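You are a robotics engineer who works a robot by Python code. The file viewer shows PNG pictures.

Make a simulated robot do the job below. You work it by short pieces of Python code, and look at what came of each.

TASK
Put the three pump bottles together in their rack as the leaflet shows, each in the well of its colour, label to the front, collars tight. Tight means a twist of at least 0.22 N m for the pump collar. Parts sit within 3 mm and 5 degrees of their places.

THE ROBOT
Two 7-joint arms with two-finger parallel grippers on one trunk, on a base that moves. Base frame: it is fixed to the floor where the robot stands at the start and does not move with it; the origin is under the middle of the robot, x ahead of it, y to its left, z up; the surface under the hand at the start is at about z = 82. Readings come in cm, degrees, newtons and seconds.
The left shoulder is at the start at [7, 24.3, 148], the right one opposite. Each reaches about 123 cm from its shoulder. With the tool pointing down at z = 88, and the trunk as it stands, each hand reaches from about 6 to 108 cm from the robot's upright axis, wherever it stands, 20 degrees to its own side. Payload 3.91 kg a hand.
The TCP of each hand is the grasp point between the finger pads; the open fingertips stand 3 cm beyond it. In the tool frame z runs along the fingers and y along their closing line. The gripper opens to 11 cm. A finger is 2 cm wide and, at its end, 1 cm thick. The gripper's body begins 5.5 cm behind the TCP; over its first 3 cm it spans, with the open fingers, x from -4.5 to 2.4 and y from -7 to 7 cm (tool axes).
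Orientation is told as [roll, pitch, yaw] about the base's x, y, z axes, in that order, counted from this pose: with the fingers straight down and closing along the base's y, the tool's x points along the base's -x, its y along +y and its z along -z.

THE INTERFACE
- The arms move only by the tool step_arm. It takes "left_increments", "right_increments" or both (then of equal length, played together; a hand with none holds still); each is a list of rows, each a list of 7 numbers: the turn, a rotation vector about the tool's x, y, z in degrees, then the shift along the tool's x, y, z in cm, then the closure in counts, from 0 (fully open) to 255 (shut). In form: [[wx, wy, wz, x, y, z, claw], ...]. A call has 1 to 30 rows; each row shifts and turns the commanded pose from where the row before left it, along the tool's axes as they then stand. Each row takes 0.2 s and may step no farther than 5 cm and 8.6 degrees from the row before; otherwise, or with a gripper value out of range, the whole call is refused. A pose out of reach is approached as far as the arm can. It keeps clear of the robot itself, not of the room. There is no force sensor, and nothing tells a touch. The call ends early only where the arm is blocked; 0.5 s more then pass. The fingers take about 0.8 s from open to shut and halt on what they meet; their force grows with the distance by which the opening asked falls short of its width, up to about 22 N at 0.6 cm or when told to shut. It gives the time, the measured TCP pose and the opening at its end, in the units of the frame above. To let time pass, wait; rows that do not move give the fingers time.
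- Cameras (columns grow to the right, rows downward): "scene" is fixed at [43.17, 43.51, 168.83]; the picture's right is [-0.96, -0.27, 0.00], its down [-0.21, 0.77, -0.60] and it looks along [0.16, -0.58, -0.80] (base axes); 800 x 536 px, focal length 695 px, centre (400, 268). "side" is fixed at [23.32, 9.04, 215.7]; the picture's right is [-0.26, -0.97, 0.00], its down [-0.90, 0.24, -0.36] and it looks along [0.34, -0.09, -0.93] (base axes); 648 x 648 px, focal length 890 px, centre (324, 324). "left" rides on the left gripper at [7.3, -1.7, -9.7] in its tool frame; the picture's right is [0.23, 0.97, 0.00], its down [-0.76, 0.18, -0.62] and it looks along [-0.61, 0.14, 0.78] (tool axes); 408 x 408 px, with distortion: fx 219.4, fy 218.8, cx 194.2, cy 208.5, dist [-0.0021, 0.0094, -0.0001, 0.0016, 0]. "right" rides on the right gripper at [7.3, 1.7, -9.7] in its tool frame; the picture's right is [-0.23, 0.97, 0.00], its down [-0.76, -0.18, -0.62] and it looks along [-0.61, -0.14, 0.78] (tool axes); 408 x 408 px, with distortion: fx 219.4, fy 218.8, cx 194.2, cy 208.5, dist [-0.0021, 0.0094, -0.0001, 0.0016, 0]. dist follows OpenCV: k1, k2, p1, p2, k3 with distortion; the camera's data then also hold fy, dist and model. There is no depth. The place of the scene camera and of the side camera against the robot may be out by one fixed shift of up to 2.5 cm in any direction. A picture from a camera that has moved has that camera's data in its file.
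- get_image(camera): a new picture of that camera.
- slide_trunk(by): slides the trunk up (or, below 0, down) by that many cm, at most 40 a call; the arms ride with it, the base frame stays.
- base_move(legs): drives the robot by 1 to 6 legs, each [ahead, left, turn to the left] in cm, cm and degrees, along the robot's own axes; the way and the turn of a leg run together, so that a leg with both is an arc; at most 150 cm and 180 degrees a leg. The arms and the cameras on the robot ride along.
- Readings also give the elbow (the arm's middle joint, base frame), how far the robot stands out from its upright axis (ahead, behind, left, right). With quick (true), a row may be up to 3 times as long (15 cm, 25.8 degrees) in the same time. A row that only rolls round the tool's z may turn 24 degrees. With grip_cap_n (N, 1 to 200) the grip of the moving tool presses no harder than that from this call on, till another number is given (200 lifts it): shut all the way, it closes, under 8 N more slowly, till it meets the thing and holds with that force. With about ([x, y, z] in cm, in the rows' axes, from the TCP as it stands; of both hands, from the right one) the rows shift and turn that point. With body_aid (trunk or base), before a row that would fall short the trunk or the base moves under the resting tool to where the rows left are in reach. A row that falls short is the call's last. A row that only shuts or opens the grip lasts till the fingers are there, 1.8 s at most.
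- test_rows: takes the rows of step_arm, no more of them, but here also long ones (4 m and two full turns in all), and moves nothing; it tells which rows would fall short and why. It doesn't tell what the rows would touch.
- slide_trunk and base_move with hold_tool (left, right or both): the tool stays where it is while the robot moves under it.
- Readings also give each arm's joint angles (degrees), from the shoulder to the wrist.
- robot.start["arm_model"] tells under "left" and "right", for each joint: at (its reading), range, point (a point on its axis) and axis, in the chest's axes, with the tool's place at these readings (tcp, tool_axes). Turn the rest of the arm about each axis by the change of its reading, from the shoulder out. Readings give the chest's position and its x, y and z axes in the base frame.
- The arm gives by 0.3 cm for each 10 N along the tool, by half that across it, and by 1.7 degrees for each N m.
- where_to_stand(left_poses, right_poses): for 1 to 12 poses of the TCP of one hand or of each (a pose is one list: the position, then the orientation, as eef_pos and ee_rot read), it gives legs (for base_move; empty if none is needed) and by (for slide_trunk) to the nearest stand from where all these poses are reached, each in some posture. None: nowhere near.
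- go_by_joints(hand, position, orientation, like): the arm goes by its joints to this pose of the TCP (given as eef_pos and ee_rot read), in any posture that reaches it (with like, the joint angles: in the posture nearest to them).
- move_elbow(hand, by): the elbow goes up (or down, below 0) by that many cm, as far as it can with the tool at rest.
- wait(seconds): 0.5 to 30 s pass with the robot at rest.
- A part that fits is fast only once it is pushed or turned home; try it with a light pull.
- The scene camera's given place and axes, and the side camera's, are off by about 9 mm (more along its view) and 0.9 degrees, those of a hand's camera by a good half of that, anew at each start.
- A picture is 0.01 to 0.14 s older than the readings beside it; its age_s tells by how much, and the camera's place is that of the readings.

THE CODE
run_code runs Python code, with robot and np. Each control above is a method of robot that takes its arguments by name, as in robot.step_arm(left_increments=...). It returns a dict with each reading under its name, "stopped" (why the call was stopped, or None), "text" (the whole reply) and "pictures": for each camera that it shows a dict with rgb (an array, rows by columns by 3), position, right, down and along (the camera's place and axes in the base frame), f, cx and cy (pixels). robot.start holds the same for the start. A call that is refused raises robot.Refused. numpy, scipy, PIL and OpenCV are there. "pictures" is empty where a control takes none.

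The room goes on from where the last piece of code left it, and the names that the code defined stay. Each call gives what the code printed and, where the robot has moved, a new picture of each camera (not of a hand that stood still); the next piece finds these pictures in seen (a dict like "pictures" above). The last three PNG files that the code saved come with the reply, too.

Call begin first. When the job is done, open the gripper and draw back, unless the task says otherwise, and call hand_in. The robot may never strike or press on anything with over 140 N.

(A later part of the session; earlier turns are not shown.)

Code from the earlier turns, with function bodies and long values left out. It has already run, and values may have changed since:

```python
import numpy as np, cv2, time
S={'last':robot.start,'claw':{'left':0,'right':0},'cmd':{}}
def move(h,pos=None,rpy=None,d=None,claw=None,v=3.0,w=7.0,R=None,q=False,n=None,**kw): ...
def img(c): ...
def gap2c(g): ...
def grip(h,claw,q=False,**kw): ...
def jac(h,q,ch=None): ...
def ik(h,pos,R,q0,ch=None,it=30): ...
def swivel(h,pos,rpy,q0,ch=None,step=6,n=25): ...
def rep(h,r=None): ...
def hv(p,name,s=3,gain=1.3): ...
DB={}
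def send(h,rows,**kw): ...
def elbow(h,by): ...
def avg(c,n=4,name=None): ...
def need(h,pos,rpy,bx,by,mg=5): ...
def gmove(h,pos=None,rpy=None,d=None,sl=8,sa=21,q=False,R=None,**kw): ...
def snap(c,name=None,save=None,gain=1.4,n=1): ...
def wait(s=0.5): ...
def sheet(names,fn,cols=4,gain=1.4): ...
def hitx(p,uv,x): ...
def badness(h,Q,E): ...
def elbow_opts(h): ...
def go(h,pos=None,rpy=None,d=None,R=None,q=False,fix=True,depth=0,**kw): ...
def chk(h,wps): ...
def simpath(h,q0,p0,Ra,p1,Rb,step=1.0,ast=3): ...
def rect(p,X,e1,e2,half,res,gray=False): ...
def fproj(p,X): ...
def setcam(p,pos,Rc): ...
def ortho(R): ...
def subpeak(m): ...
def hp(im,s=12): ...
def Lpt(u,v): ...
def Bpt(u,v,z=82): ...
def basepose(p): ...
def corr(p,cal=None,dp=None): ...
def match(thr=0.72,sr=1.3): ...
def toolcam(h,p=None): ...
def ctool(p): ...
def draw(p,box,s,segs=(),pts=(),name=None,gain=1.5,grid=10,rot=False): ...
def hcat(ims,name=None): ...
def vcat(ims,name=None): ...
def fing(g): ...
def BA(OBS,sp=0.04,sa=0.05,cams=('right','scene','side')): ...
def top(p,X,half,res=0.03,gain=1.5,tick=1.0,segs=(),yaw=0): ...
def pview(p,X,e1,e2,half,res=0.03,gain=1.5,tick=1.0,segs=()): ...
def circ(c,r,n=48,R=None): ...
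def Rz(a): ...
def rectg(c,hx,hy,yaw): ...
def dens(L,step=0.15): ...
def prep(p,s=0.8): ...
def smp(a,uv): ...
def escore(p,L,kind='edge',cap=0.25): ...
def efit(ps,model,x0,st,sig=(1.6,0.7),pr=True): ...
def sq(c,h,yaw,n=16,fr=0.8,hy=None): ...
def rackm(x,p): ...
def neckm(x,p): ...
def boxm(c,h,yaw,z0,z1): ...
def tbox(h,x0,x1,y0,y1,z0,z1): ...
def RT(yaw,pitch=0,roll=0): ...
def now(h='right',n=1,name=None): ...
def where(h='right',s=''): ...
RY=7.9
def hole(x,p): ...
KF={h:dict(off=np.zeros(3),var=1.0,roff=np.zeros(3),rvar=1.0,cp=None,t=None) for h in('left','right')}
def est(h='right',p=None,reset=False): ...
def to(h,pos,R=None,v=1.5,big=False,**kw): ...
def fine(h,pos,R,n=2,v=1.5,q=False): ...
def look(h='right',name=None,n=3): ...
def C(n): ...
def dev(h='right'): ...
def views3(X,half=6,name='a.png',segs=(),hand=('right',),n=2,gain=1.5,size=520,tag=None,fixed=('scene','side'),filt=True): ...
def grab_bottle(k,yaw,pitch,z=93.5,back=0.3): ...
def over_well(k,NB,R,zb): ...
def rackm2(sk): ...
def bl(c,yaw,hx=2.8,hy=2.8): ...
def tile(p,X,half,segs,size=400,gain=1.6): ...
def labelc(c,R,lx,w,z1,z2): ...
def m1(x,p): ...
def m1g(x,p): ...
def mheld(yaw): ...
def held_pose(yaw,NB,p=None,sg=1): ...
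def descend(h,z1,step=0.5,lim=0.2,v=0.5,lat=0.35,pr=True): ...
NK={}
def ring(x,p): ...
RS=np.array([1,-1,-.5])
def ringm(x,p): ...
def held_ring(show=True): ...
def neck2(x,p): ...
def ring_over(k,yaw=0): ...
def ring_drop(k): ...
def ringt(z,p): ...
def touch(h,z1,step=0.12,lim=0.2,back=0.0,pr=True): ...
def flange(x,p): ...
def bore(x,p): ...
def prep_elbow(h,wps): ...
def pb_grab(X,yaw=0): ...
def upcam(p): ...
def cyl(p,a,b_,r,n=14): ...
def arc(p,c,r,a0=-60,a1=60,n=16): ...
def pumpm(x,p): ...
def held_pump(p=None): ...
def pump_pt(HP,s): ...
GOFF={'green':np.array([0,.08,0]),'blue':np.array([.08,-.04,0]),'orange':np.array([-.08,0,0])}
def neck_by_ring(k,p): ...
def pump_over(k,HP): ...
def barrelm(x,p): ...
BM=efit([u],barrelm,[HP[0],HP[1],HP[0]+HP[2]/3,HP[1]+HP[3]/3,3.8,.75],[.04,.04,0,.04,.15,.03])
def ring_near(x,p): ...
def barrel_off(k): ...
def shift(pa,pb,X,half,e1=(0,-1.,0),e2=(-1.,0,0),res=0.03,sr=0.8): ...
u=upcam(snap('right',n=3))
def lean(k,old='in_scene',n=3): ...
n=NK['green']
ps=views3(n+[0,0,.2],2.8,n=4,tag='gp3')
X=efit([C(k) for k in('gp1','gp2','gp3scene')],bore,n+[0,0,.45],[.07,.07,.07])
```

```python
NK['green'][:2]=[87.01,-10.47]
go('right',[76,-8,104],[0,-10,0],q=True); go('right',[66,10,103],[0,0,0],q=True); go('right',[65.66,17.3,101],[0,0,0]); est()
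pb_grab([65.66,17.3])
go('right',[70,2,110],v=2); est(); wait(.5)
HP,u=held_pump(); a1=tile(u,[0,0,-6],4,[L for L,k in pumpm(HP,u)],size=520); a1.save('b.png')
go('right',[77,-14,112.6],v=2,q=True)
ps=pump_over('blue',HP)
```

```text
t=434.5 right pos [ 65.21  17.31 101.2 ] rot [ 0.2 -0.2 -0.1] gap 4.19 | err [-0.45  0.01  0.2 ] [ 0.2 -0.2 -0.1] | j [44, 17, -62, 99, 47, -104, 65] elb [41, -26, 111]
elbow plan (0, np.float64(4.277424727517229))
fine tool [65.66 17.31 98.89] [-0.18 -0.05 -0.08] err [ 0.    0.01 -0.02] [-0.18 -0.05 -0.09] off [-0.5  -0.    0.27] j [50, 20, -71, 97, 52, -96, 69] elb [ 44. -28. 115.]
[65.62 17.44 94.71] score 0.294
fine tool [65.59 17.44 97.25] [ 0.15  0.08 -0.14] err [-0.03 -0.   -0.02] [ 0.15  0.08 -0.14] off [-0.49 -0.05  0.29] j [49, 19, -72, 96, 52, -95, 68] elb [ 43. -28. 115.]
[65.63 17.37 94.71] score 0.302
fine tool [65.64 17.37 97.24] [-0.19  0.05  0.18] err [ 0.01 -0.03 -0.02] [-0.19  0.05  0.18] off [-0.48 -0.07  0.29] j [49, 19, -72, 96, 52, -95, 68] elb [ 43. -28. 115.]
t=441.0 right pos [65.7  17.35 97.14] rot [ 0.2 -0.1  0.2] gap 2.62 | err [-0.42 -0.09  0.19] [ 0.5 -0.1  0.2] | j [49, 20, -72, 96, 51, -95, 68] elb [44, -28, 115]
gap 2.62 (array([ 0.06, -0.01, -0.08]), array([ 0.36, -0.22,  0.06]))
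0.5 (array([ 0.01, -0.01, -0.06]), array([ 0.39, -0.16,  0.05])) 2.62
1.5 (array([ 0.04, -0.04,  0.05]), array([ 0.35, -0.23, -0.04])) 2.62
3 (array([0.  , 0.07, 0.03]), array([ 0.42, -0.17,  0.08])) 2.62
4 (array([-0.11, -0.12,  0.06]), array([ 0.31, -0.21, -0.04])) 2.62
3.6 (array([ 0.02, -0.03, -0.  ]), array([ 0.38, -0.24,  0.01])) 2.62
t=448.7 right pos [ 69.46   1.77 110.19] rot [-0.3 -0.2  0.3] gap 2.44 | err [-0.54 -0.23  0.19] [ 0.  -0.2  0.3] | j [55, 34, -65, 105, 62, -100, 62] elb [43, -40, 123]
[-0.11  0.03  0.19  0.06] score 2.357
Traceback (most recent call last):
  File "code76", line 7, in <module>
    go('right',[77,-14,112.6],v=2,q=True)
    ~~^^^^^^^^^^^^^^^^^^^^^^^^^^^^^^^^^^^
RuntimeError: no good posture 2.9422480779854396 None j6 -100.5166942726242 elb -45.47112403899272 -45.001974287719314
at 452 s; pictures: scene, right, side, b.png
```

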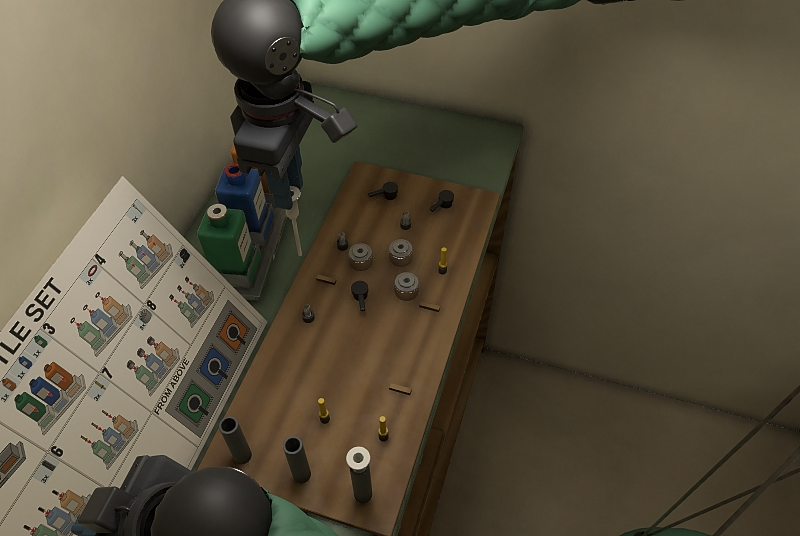

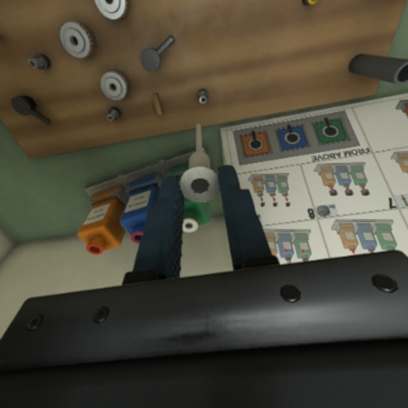

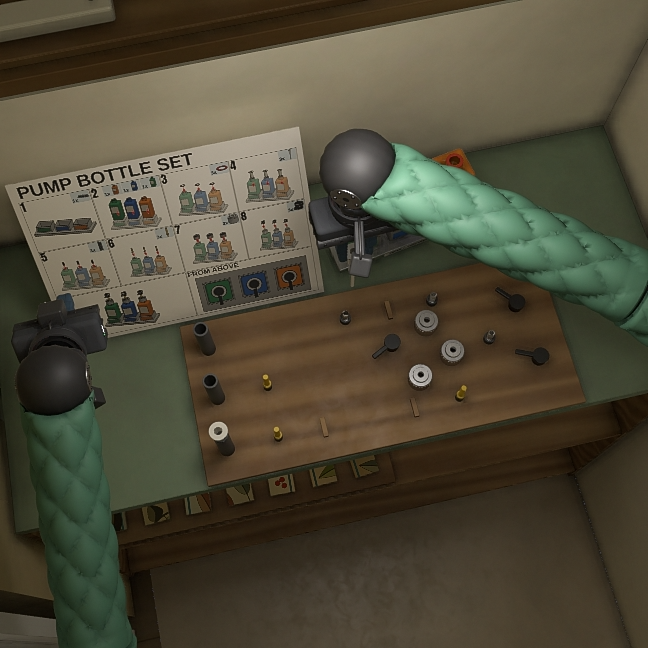

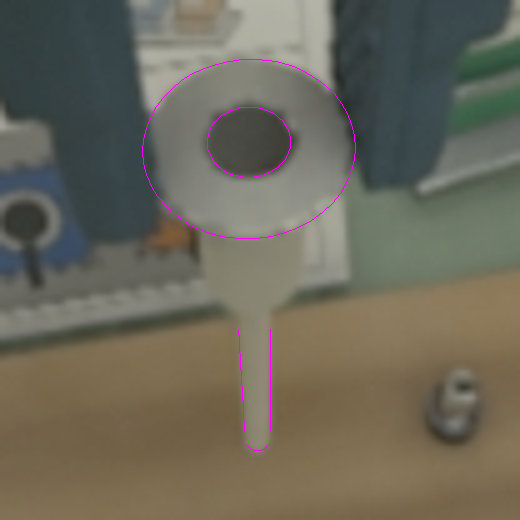

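```python
rep('right')
src=open('lib7.py').read().replace("min(t[1][1] for t in mid)<-44.5","min(t[1][1] for t in mid)<min(-44.5,e0[1]-0.8)"); open('lib7.py','w').write(src); exec(src)
q0,e0,keep=elbow_opts('right')
for q,e,m in keep[:-3]: print(np.round(q),e,round(m))
chk('right',[([81,-12,112.6],[0,0,0]),([84,-18.7,112.6],[0,0,0]),([88.2,-18.7,112.6],[0,0,0]),([89.3,-27,112.6],[0,0,0])])
```

```text
t=451.7 right pos [ 72.8   -6.19 111.5 ] rot [ 0.  -0.2  0.2] gap 2.44 | err [-0.7  -0.19  0.2 ] [ 0.3 -0.2  0.2] | j [54, 38, -60, 103, 63, -101, 54] elb [41, -44, 123]
[  99.   38. -121.  103.   91.  -63.   63.] [ 47.49 -44.31 153.34] 26
[  96.   39. -117.  103.   89.  -66.   63.] [ 47.02 -45.28 150.99] 30
[  93.   40. -112.  103.   87.  -70.   62.] [ 46.54 -46.08 148.64] 35
[  89.   41. -107.  103.   85.  -73.   62.] [ 46.04 -46.71 146.29] 40
[  86.   42. -103.  103.   83.  -75.   62.] [ 45.52 -47.18 143.96] 40
[ 82.  43. -98. 103.  81. -78.  61.] [ 44.99 -47.49 141.63] 37
[ 78.  43. -93. 103.  79. -81.  61.] [ 44.45 -47.65 139.32] 34
[ 75.  43. -88. 103.  77. -84.  60.] [ 43.89 -47.66 137.02] 31
[ 71.  43. -83. 103.  75. -87.  60.] [ 43.31 -47.52 134.72] 28
[ 68.  42. -78. 103.  72. -90.  59.] [ 42.73 -47.24 132.42] 25
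[ 64.  42. -74. 103.  70. -92.  58.] [ 42.12 -46.8  130.12] 23
[ 61.  41. -69. 103.  68. -95.  57.] [ 41.5  -46.21 127.82] 20
[ 57.  40. -64. 103.  66. -98.  56.] [ 40.86 -45.45 125.53] 17
[  54.   38.  -60.  103.   63. -101.   54.] [ 40.21 -44.52 123.26] 14
[  51.   37.  -55.  103.   61. -103.   53.] [ 39.55 -43.41 121.01] 12
[  48.   35.  -51.  103.   58. -106.   51.] [ 38.87 -42.11 118.8 ] 9
[  45.   33.  -47.  103.   55. -109.   49.] [ 38.19 -40.64 116.65] 6
[  43.   31.  -43.  103.   52. -112.   47.] [ 37.52 -38.99 114.59] 3
[  40.   28.  -39.  103.   49. -114.   45.] [ 36.85 -37.18 112.64] 1
[  38.   26.  -35.  103.   45. -117.   42.] [ 36.2  -35.22 110.82] -2
[  36.   23.  -32.  103.   41. -119.   39.] [ 35.57 -33.13 109.15] -4
[  35.   21.  -28.  103.   37. -121.   36.] [ 34.97 -30.95 107.65] -6
[  33.   18.  -25.  103.   33. -123.   33.] [ 34.41 -28.68 106.32] -8
[  32.   15.  -22.  103.   29. -125.   30.] [ 33.88 -26.36 105.17] -10
[81, -12, 112.6] [0, 0, 0] j [ 57.  38. -59.  92.  65. -99.  44.] elb [ 41. -45. 126.] bad 1.7
[84, -18.7, 112.6] [0, 0, 0] j [ 58.  41. -58.  87.  65. -97.  37.] elb [ 41. -47. 127.] bad 5.4
[88.2, -18.7, 112.6] [0, 0, 0] j [ 61.  38. -58.  80.  65. -97.  34.] elb [ 43. -44. 128.] bad 3.7
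[89.3, -27, 112.6] [0, 0, 0] j [ 61.  41. -57.  76.  66. -95.  27.] elb [ 41. -47. 129.] bad 5.9
at 452 s; pictures: none, as the robot has not moved
```

```python
elbow('right',-4)
go('right',[82,-13,112.6],v=2)
def pump_over(k):
    global HP
    R=RT(0); n=np.r_[NK[k][:2],96.85]
    go('right',[n[0]-4,n[1]+1,112.6],R=R,v=2,q=True); est()
    HP,u=held_pump(); tile(u,[0,0,-6],4,[L for L,k_ in pumpm(HP,u)],size=520).save('b.png')
    G=n+[0,0,1.2]-R@pump_pt(HP,11.8)
    to('right',G,R,v=2,big=True); prep_elbow('right',[(G,R),(G-[0,0,13],R)]); fine('right',G,R)
    p=look(); x=neck_by_ring(k,p); print('neck',x-n); t,Rt=p['tool']; d=x-(t+Rt@pump_pt(HP,11.8)); print('neck-tip',d)
    return d,views3(n+[0,0,1],3.5,n=4,segs=[np.array([t+Rt@pump_pt(HP,8),t+Rt@pump_pt(HP,11.8)])],filt=False)
d,ps=pump_over('blue')
```

```text
t=452.5 right pos [ 72.77  -6.19 111.47] rot [-0.1 -0.2  0.2] gap 2.44 | err [-0.73 -0.19  0.17] [ 0.2 -0.2  0.2] | j [50, 36, -54, 103, 60, -105, 52] elb [39, -42, 120]
t=454.2 right pos [ 81.69 -13.03 112.71] rot [ 0.  -0.2  0.2] gap 2.44 | err [-0.31 -0.03  0.11] [ 0.3 -0.2  0.2] | j [56, 37, -56, 91, 63, -100, 42] elb [42, -44, 125]
[-0.1   0.03  0.24  0.1 ] score 3.265
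elbow plan (0, np.float64(0.0))
fine tool [ 88.06 -18.89 112.4 ] [-0.04 -0.22 -0.08] err [ 0.03  0.01 -0.  ] [-0.04 -0.22 -0.08] off [-0.59 -0.09  0.2 ] j [56, 34, -50, 79, 58, -101, 31] elb [ 43. -41. 124.]
[ 88.38 -18.88  96.75] score 1.067
neck [ 0.15 -0.09 -0.1 ]
neck-tip [ 0.07 -0.09 -1.3 ]
at 458 s; pictures: scene, right, side, b.png, a.png
```

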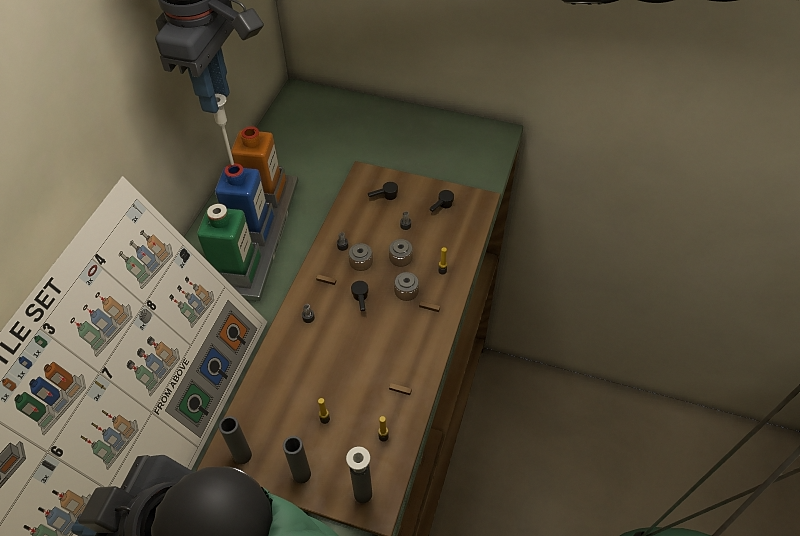

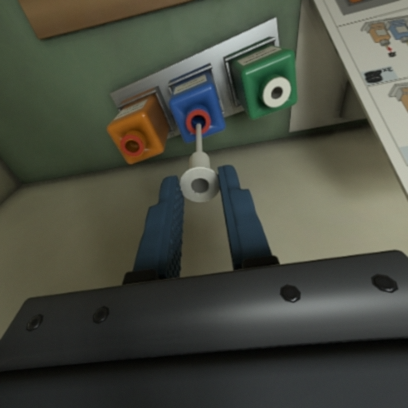

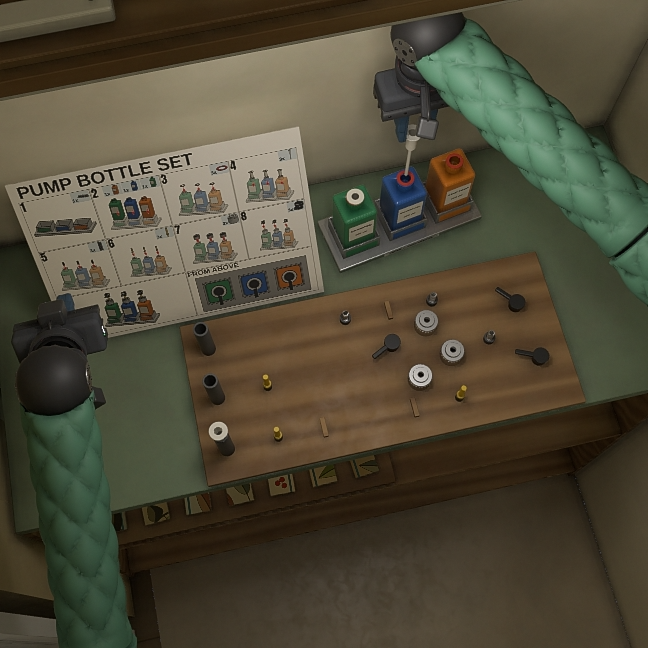

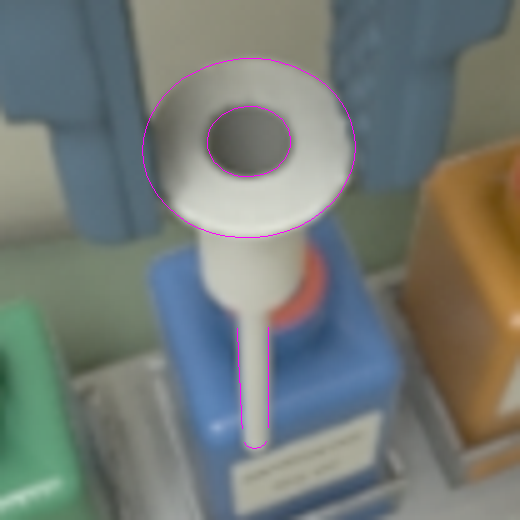

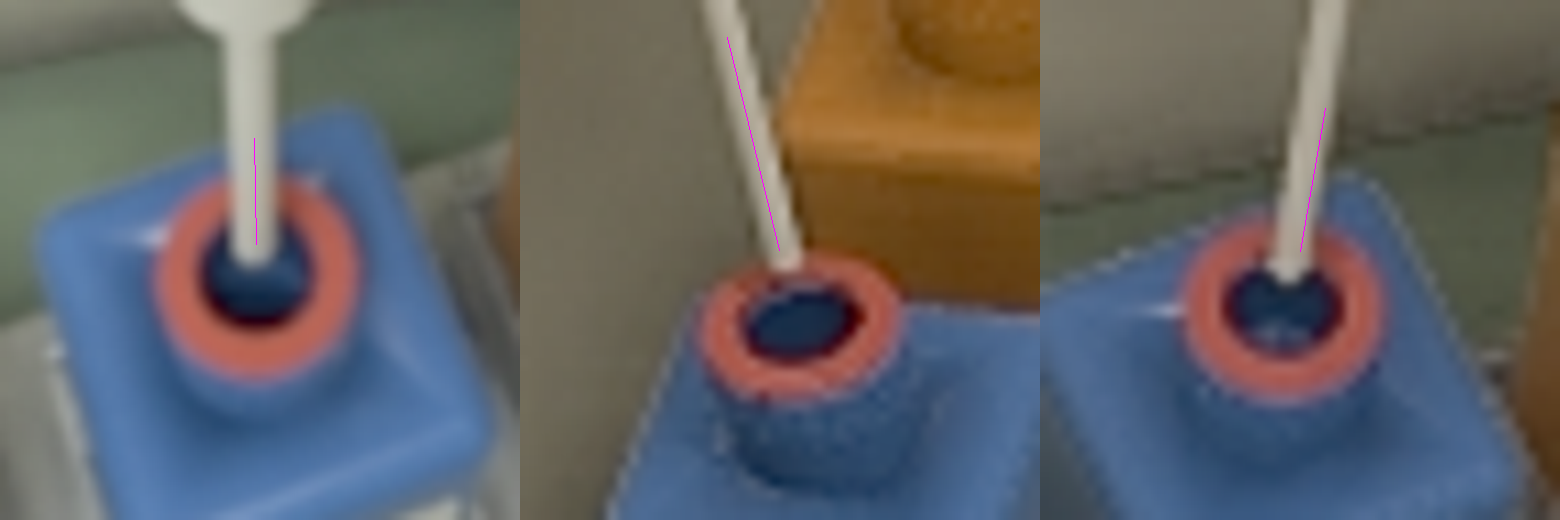

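```python
def pump_in(k,d):
    DB['ref_'+k]=C(snap('scene',n=4)); lean0=lambda:shift(DB['ref_'+k],C(snap('scene',n=3)),NK[k]+Rz(RY)@[-2.3,2.3,-2.2],1.2)
    move('right',d=[d[0],d[1],0],q=True); move('right',d=[0,0,-3],v=1,q=True); est()
    to('right',[None,None,104.2],v=1); est()
    bias=np.array([0.08,0,0])
    d,p=barrel_off(k); tgt=d-GOFF[k]*.5-bias; move('right',d=[tgt[0],tgt[1],-0.6],v=.5,q=True)
    d,p=barrel_off(k); tgt=d-GOFF[k]*.5-bias; print(tgt)
    if np.abs(tgt[:2]).max()>0.05: move('right',d=[tgt[0]*.7,tgt[1]*.7,0],v=.5,q=True); est()
    a1=top(p,np.r_[NK[k][:2],96.85],2.6,0.01,tick=.5)
    z=touch('right',101.9,step=0.15,lim=0.17); print('lean',lean0())
    p=C(snap('right',n=4)); hcat([a1,top(p,np.r_[NK[k][:2],96.85],2.6,0.01,tick=.5)],'b.png')
    views3(np.r_[NK[k][:2],97.3],2.5,n=4,filt=False); return z,lean0
z,lean0=pump_in('blue',d)
```

```text
barrel [-0.1   0.03 -0.07  0.05] bottom [ 88.22 -18.88  98.09] ring [ 88.37 -18.89  96.77] ring-barrel [ 0.15 -0.01 -1.32]
barrel [-0.1   0.03 -0.05  0.05] bottom [ 88.23 -18.88  97.46] ring [ 88.43 -18.87  96.77] ring-barrel [ 0.2   0.01 -0.69]
[ 0.08  0.03 -0.69]
  no stall [103.54 103.35 103.21 103.02 102.83 102.69 102.67 102.52 102.36 102.17 101.94 101.87]
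lean (array([ 0.12, -0.04,  0.  ]), 0.82)
at 469 s; pictures: scene, right, side, b.png, a.png
```

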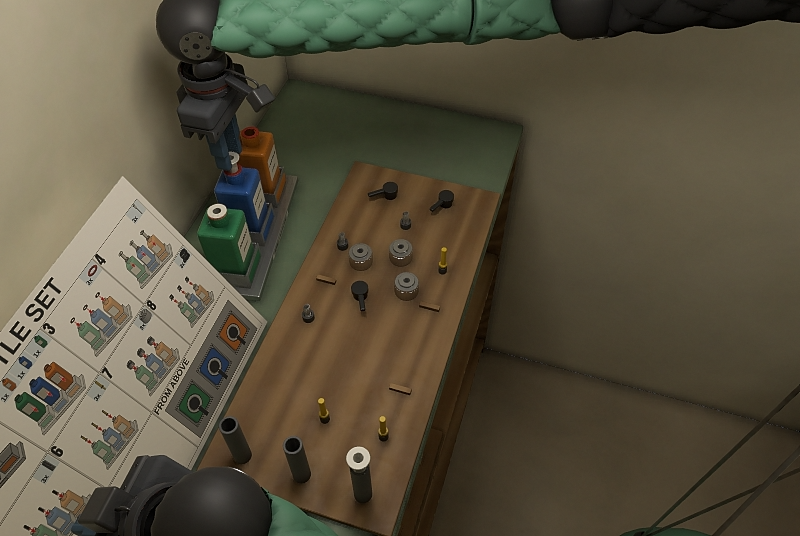

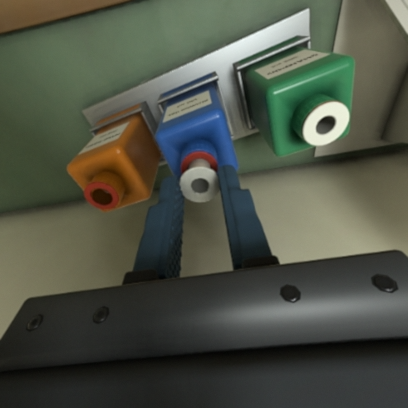

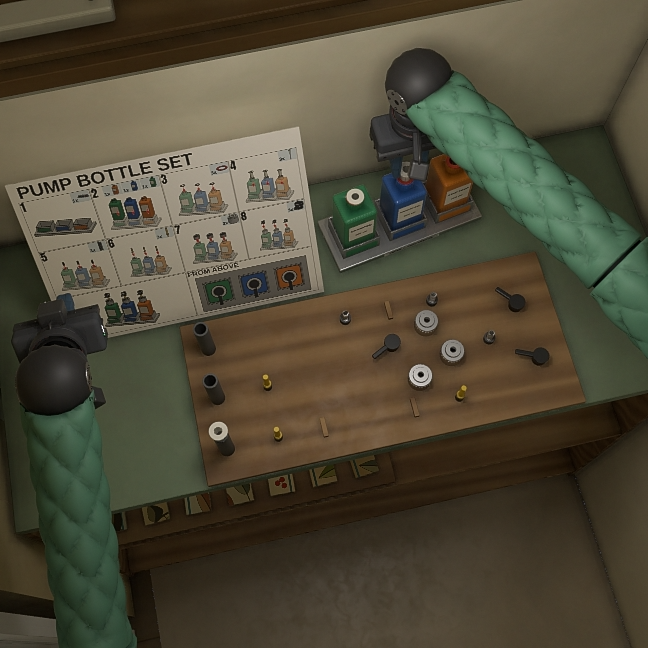

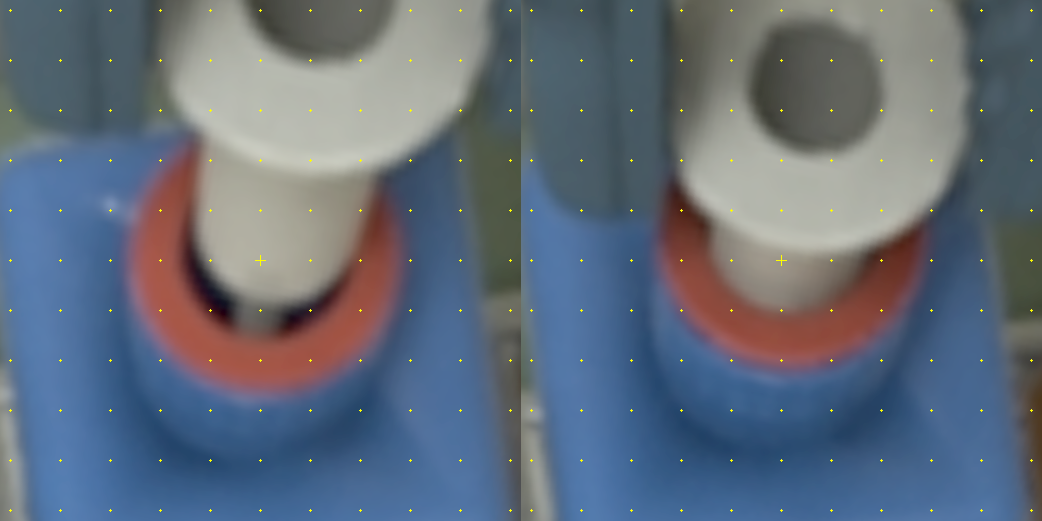

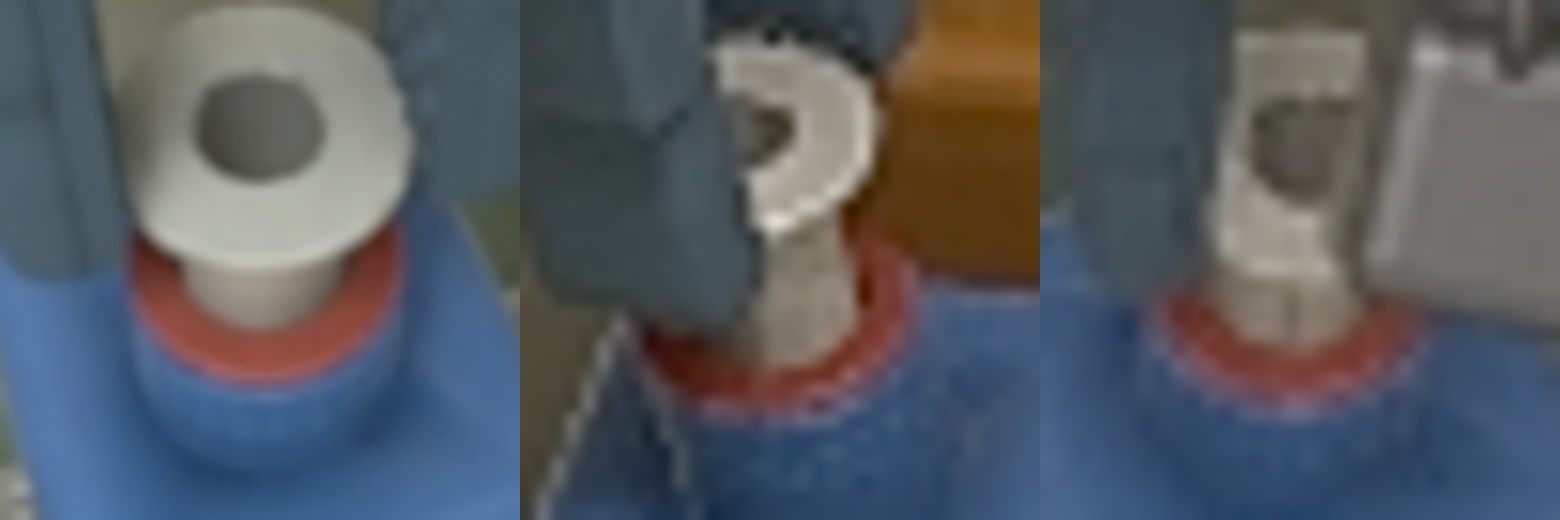

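```python
def pump_seat(k,lean0):
    l=lean0()[0]; move('right',d=[-l[0]*.9,-l[1]*.5,0],q=True)
    z=touch('right',99.3,step=0.25,lim=0.2); print(lean0())
    grip('right',gap2c(3.2),q=True); grip('right',gap2c(4.2),q=True); move('right',d=[0,0,1],v=.5,q=True); move('right',d=[0,0,3],v=1.5,q=True)
    est(reset=True); look('right',k+'p1',n=4); print('lean',lean0()); n=NK[k]
    go('right',[n[0]-5,n[1]-.5,101],[0,-35,0],q=True); est(); look('right',k+'p2',n=4)
    ps=views3(n+[0,0,.2],2.8,n=4,tag=k+'p3')
    X=efit([C(k+j) for j in('p1','p2','p3scene')],bore,np.r_[n[:2],97.07],[.07,.07,.07]); print(X-n); return X
XB=pump_seat('blue',lean0)
go('right',[76,-8,104],[0,-10,0],q=True); go('right',[62,10,103],[0,-10,0],q=True)
for pt in(0,-8): print(pt,need('right',[57.4,17.5,110],[0,pt,0],-3.9,10.7,7))
```

```text
stall [101.53 101.29 101.11 100.79 100.52 100.36 100.13  99.86  99.85] [ 0.04 -0.02  0.29] [ 0.1 -0.   0. ]
(array([ 0.09, -0.08,  0.  ]), 0.82)
lean (array([ 0.05, -0.1 ,  0.  ]), 0.86)
[ 88.28 -18.88  97.04] score 0.801
[ 0.11 -0.12  0.44]
0 -29
-8 -29
at 487 s; pictures: scene, right, side, a.png
```

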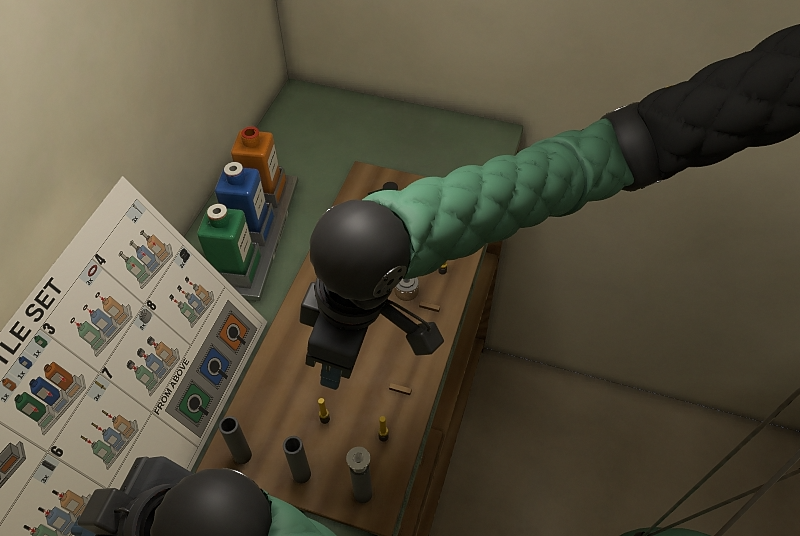

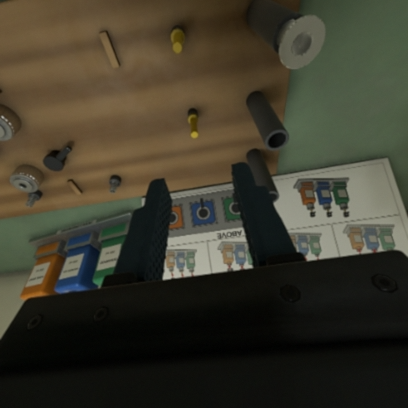

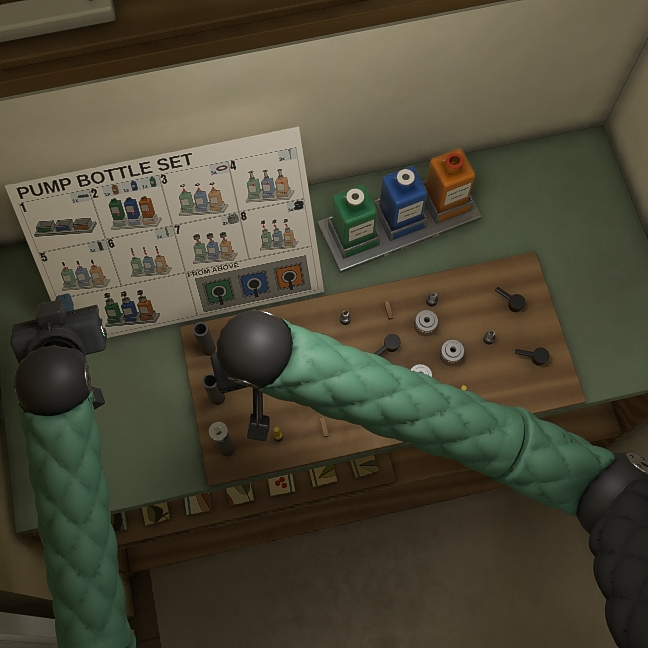

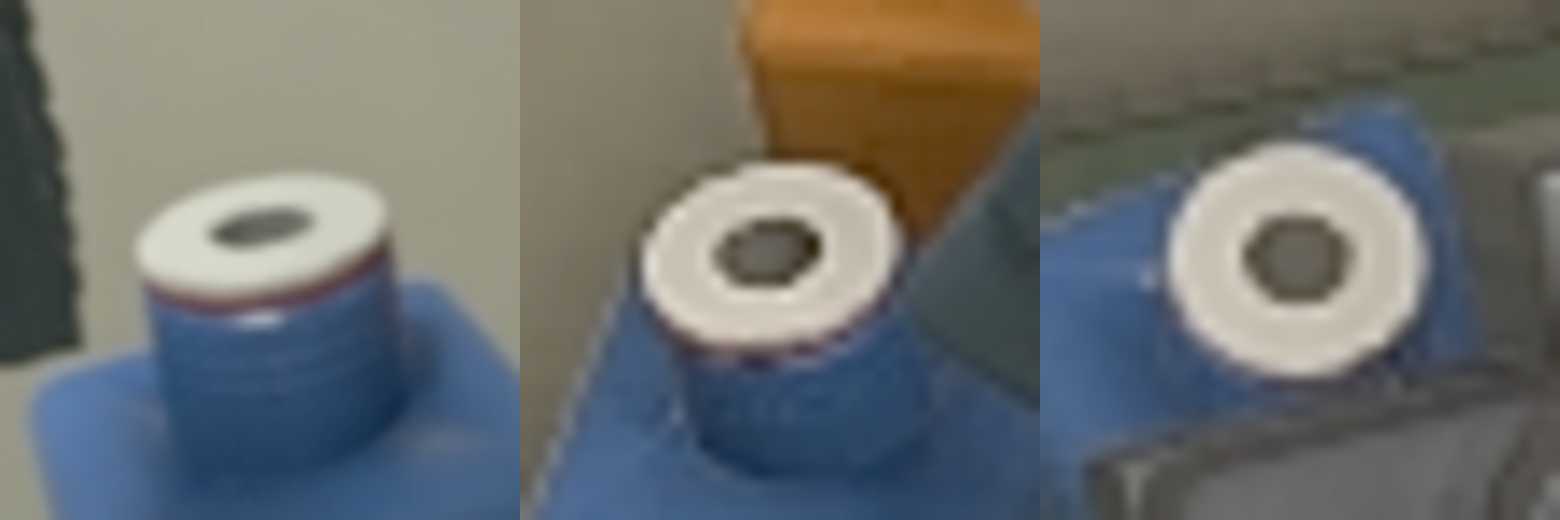

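```python
NK['blue'][:2]=[88.25,-18.87]
go('right',[57.4,17.5,101],[0,0,0]); est()
pb_grab([57.4,17.55])
go('right',[70,4,110],v=2); go('right',[82,-12,112.6],v=2); go('right',[85,-22,112.6],v=2)
d,ps=pump_over('orange')
```

```text
t=489.7 right pos [ 56.98  17.55 101.38] rot [ 0.3 -0.3 -0.2] gap 4.14 | err [-0.42  0.05  0.38] [ 0.3 -0.3 -0.2] | j [43, 20, -67, 109, 48, -104, 74] elb [40, -29, 111]
elbow plan (0, np.float64(4.584086008151587))
fine tool [57.4  17.53 98.91] [ 0.07 -0.24 -0.11] err [ 0.   -0.02 -0.01] [ 0.07 -0.24 -0.11] off [-0.52 -0.07  0.36] j [49, 22, -76, 107, 52, -96, 78] elb [ 43. -31. 115.]
[57.27 17.78 94.71] score 0.436
fine tool [57.27 17.78 97.26] [0.06 0.13 0.26] err [ 0.  0. -0.] [0.06 0.13 0.26] off [-0.47 -0.03  0.41] j [49, 22, -78, 106, 52, -95, 77] elb [ 43. -30. 115.]
[57.38 17.78 94.71] score 0.351
fine tool [57.34 17.77 97.28] [ 0.03 -0.01  0.13] err [-0.   -0.    0.01] [ 0.03 -0.01  0.13] off [-0.47 -0.06  0.39] j [49, 22, -78, 106, 52, -95, 77] elb [ 43. -30. 115.]
t=496.5 right pos [57.32 17.66 97.29] rot [0.  0.1 0.2] gap 2.64 | err [-0.49 -0.17  0.4 ] [0.3 0.  0.1] | j [49, 22, -78, 105, 52, -95, 77] elb [43, -30, 115]
gap 2.64 (array([ 0.01, -0.06,  0.01]), array([-0.08,  0.24,  0.11]))
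0.5 (array([-0.02, -0.02,  0.  ]), array([-0.03,  0.26,  0.04])) 2.64
1.5 (array([ 0.02,  0.1 , -0.02]), array([0.01, 0.33, 0.06])) 2.64
3 (array([-0.1 , -0.02, -0.11]), array([-0.04,  0.25,  0.02])) 2.64
4 (array([-0.  , -0.1 , -0.26]), array([-0.1 ,  0.23,  0.1 ])) 2.64
3.6 (array([-0.15,  0.03, -0.07]), array([-0.05,  0.28,  0.08])) 2.64
t=505.0 right pos [ 69.47   3.82 110.3 ] rot [0.1 0.1 0.2] gap 2.64 | err [-0.53 -0.18  0.3 ] [0.4 0.  0.1] | j [60, 33, -71, 104, 66, -97, 65] elb [45, -40, 125]
t=508.8 right pos [ 81.49 -12.23 112.85] rot [0.1 0.1 0.2] gap 2.64 | err [-0.51 -0.23  0.25] [0.4 0.  0.1] | j [58, 38, -58, 90, 64, -100, 43] elb [42, -44, 126]
t=511.4 right pos [ 84.46 -22.26 112.74] rot [0.1 0.1 0.2] gap 2.64 | err [-0.54 -0.26  0.14] [0.4 0.  0.1] | j [53, 39, -47, 85, 59, -103, 31] elb [40, -45, 123]
[0.04 0.02 0.21 0.09] score 3.171
elbow plan (0, np.float64(0.0))
fine tool [ 89.09 -27.1  112.38] [-0.07 -0.06 -0.12] err [ 0.01  0.01 -0.02] [-0.07 -0.06 -0.12] off [-0.53 -0.12  0.16] j [53, 35, -40, 75, 53, -103, 22] elb [ 41. -42. 122.]
[ 89.15 -26.74  96.75] score 0.113
neck [-0.12  0.25 -0.1 ]
neck-tip [-0.15  0.26 -1.28]
at 515 s; pictures: scene, right, side, b.png, a.png
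```

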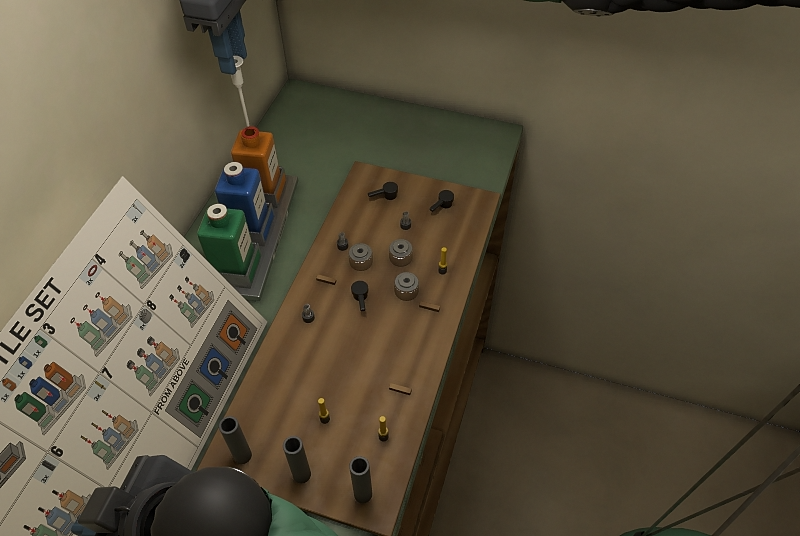

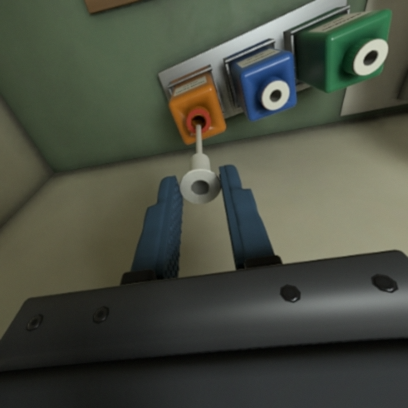

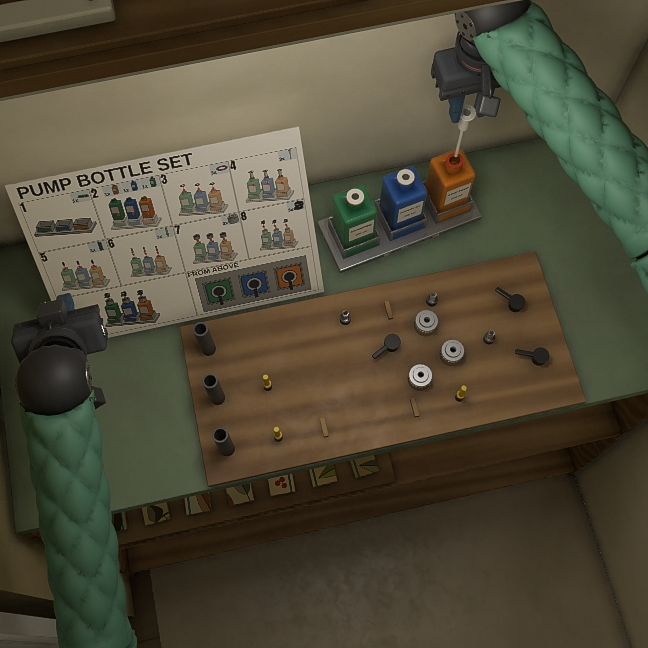

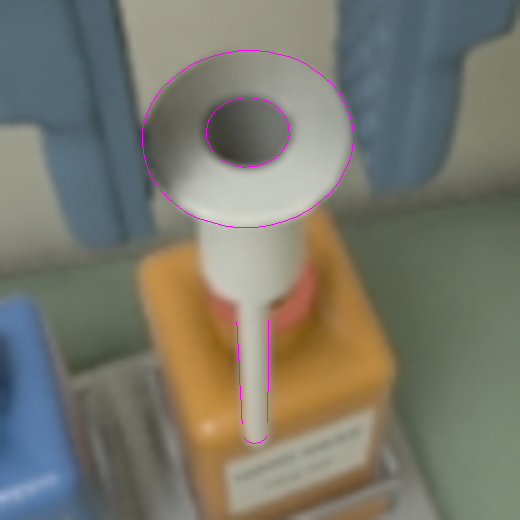

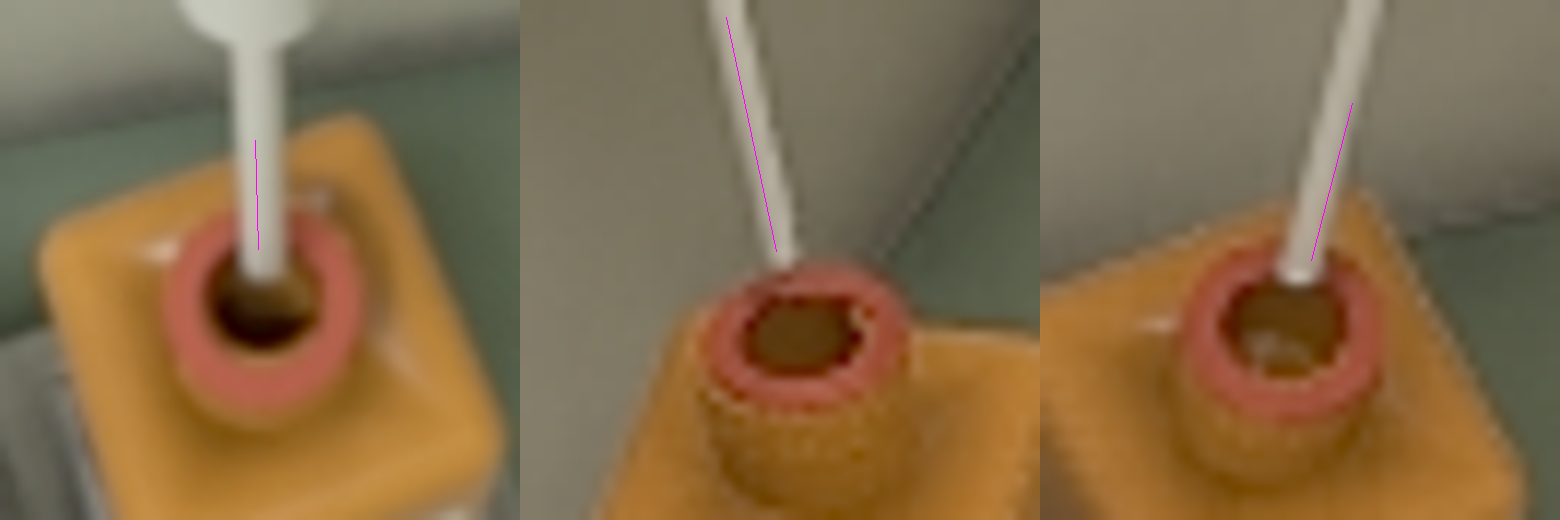

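```python
k='orange'; RS0=RS.copy(); RS=np.array([0.2,-1,1.])
def ring_near(x,p): return [(arc(p,x[:3],1.32,-115,115,30),tuple(-RS))]
DB['ref_'+k]=C(snap('scene',n=4)); lean0=lambda:shift(DB['ref_'+k],C(snap('scene',n=3)),NK[k]+Rz(RY)@[-2.3,2.3,-2.2],1.2)
move('right',d=[0,0,-3],v=1,q=True); est(); to('right',[None,None,104.2],v=1); est()
d,p=barrel_off(k); t,Rt=p['tool']
print('NK',NK[k]); a1=top(p,np.r_[NK[k][:2],96.75],2.6,0.01,tick=.5); a1.save('b.png')
ps=views3(np.r_[NK[k][:2],97.3],2.5,n=4)
```

```text
barrel [0.04 0.01 0.04 0.03] bottom [ 89.13 -27.01  98.04] ring [ 89.06 -27.11  96.77] ring-barrel [-0.07 -0.1  -1.27]
NK [ 89.32 -26.99  96.6 ]
at 518 s; pictures: scene, right, side, b.png, a.png
```

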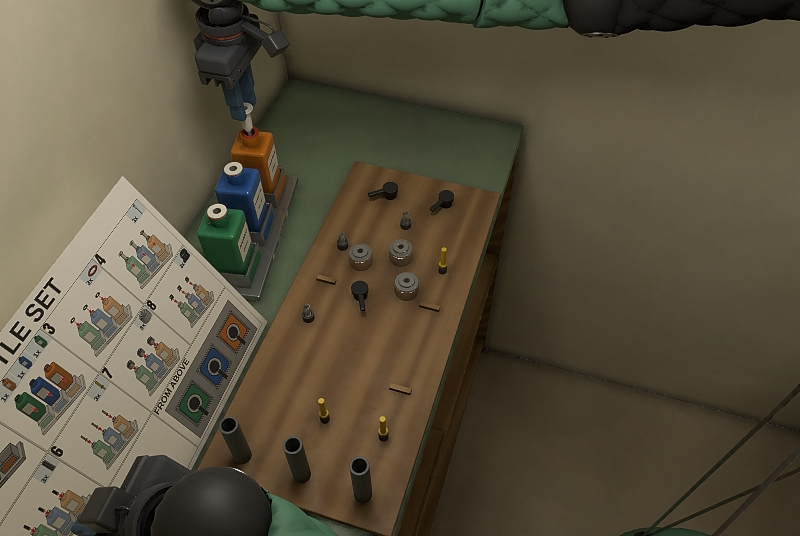

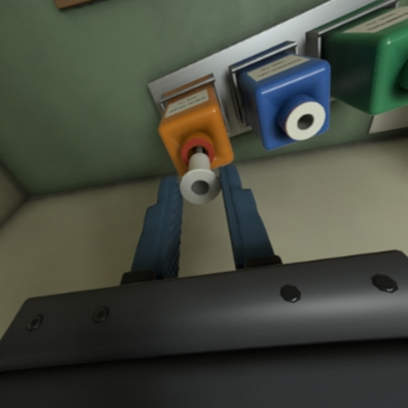

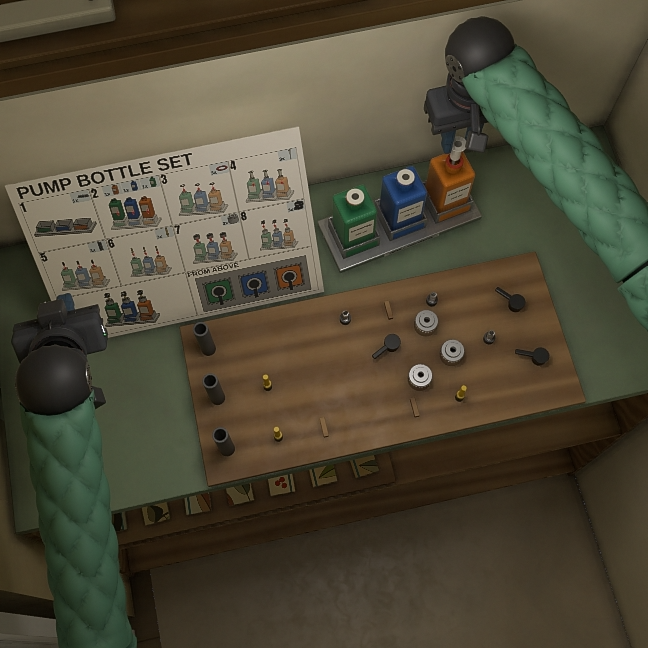

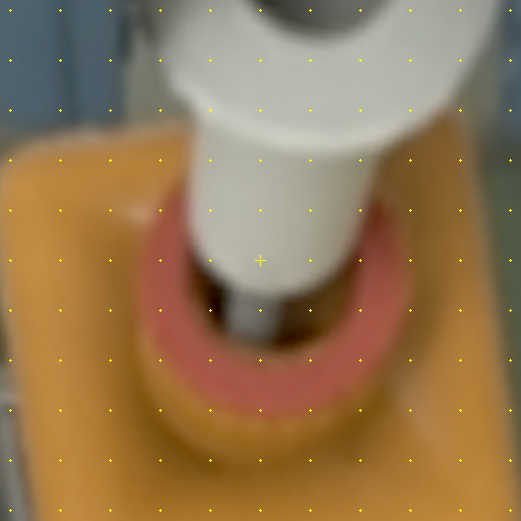

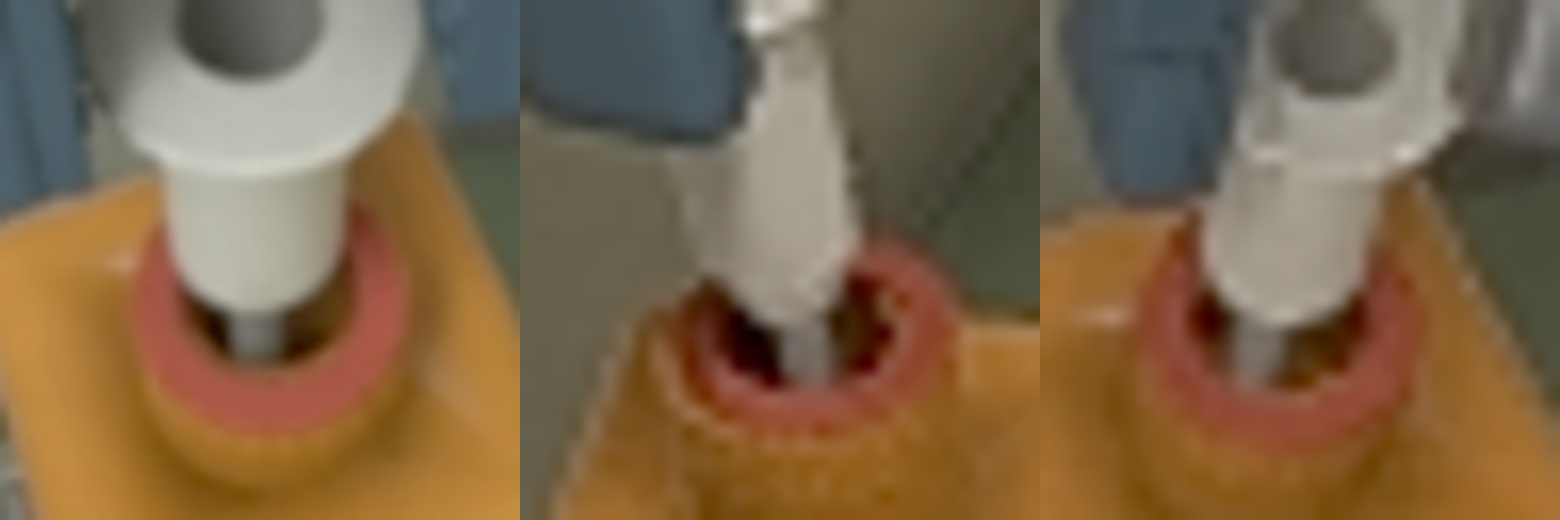

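```python
move('right',d=[-0.02,-0.07,-0.8],v=.5,q=True); est()
z=touch('right',102.8,step=0.12,lim=0.17); print(lean0())
p=C(snap('right',n=4)); a1=top(p,np.r_[NK[k][:2],96.75],2.6,0.01,tick=.5)
move('right',d=[0.15,0.06,0],n=3,q=True); print(dev(),lean0())
p=C(snap('right',n=4)); a2=top(p,np.r_[NK[k][:2],96.75],2.6,0.01,tick=.5)
z=touch('right',101.9,step=0.15,lim=0.17); print('lean',lean0())
p=C(snap('right',n=4)); hcat([a1,a2,top(p,np.r_[NK[k][:2],96.75],2.6,0.01,tick=.5)],'b.png')
ps=views3(np.r_[NK[k][:2],97.3],2.5,n=4,filt=False)
```

```text
no stall [103.36 103.17 103.11 103.02 102.96 102.84]
(array([-0.03, -0.  ,  0.  ]), 0.9)
(array([ 0.1 , -0.09,  0.  ]), array([ 0.03, -0.01, -0.06])) (array([-0.02, -0.  ,  0.  ]), 0.9)
  no stall [102.54 102.43 102.26 102.21 101.95 101.84]
lean (array([ 0., -0.,  0.]), 0.88)
at 525 s; pictures: scene, right, side, b.png, a.png
```

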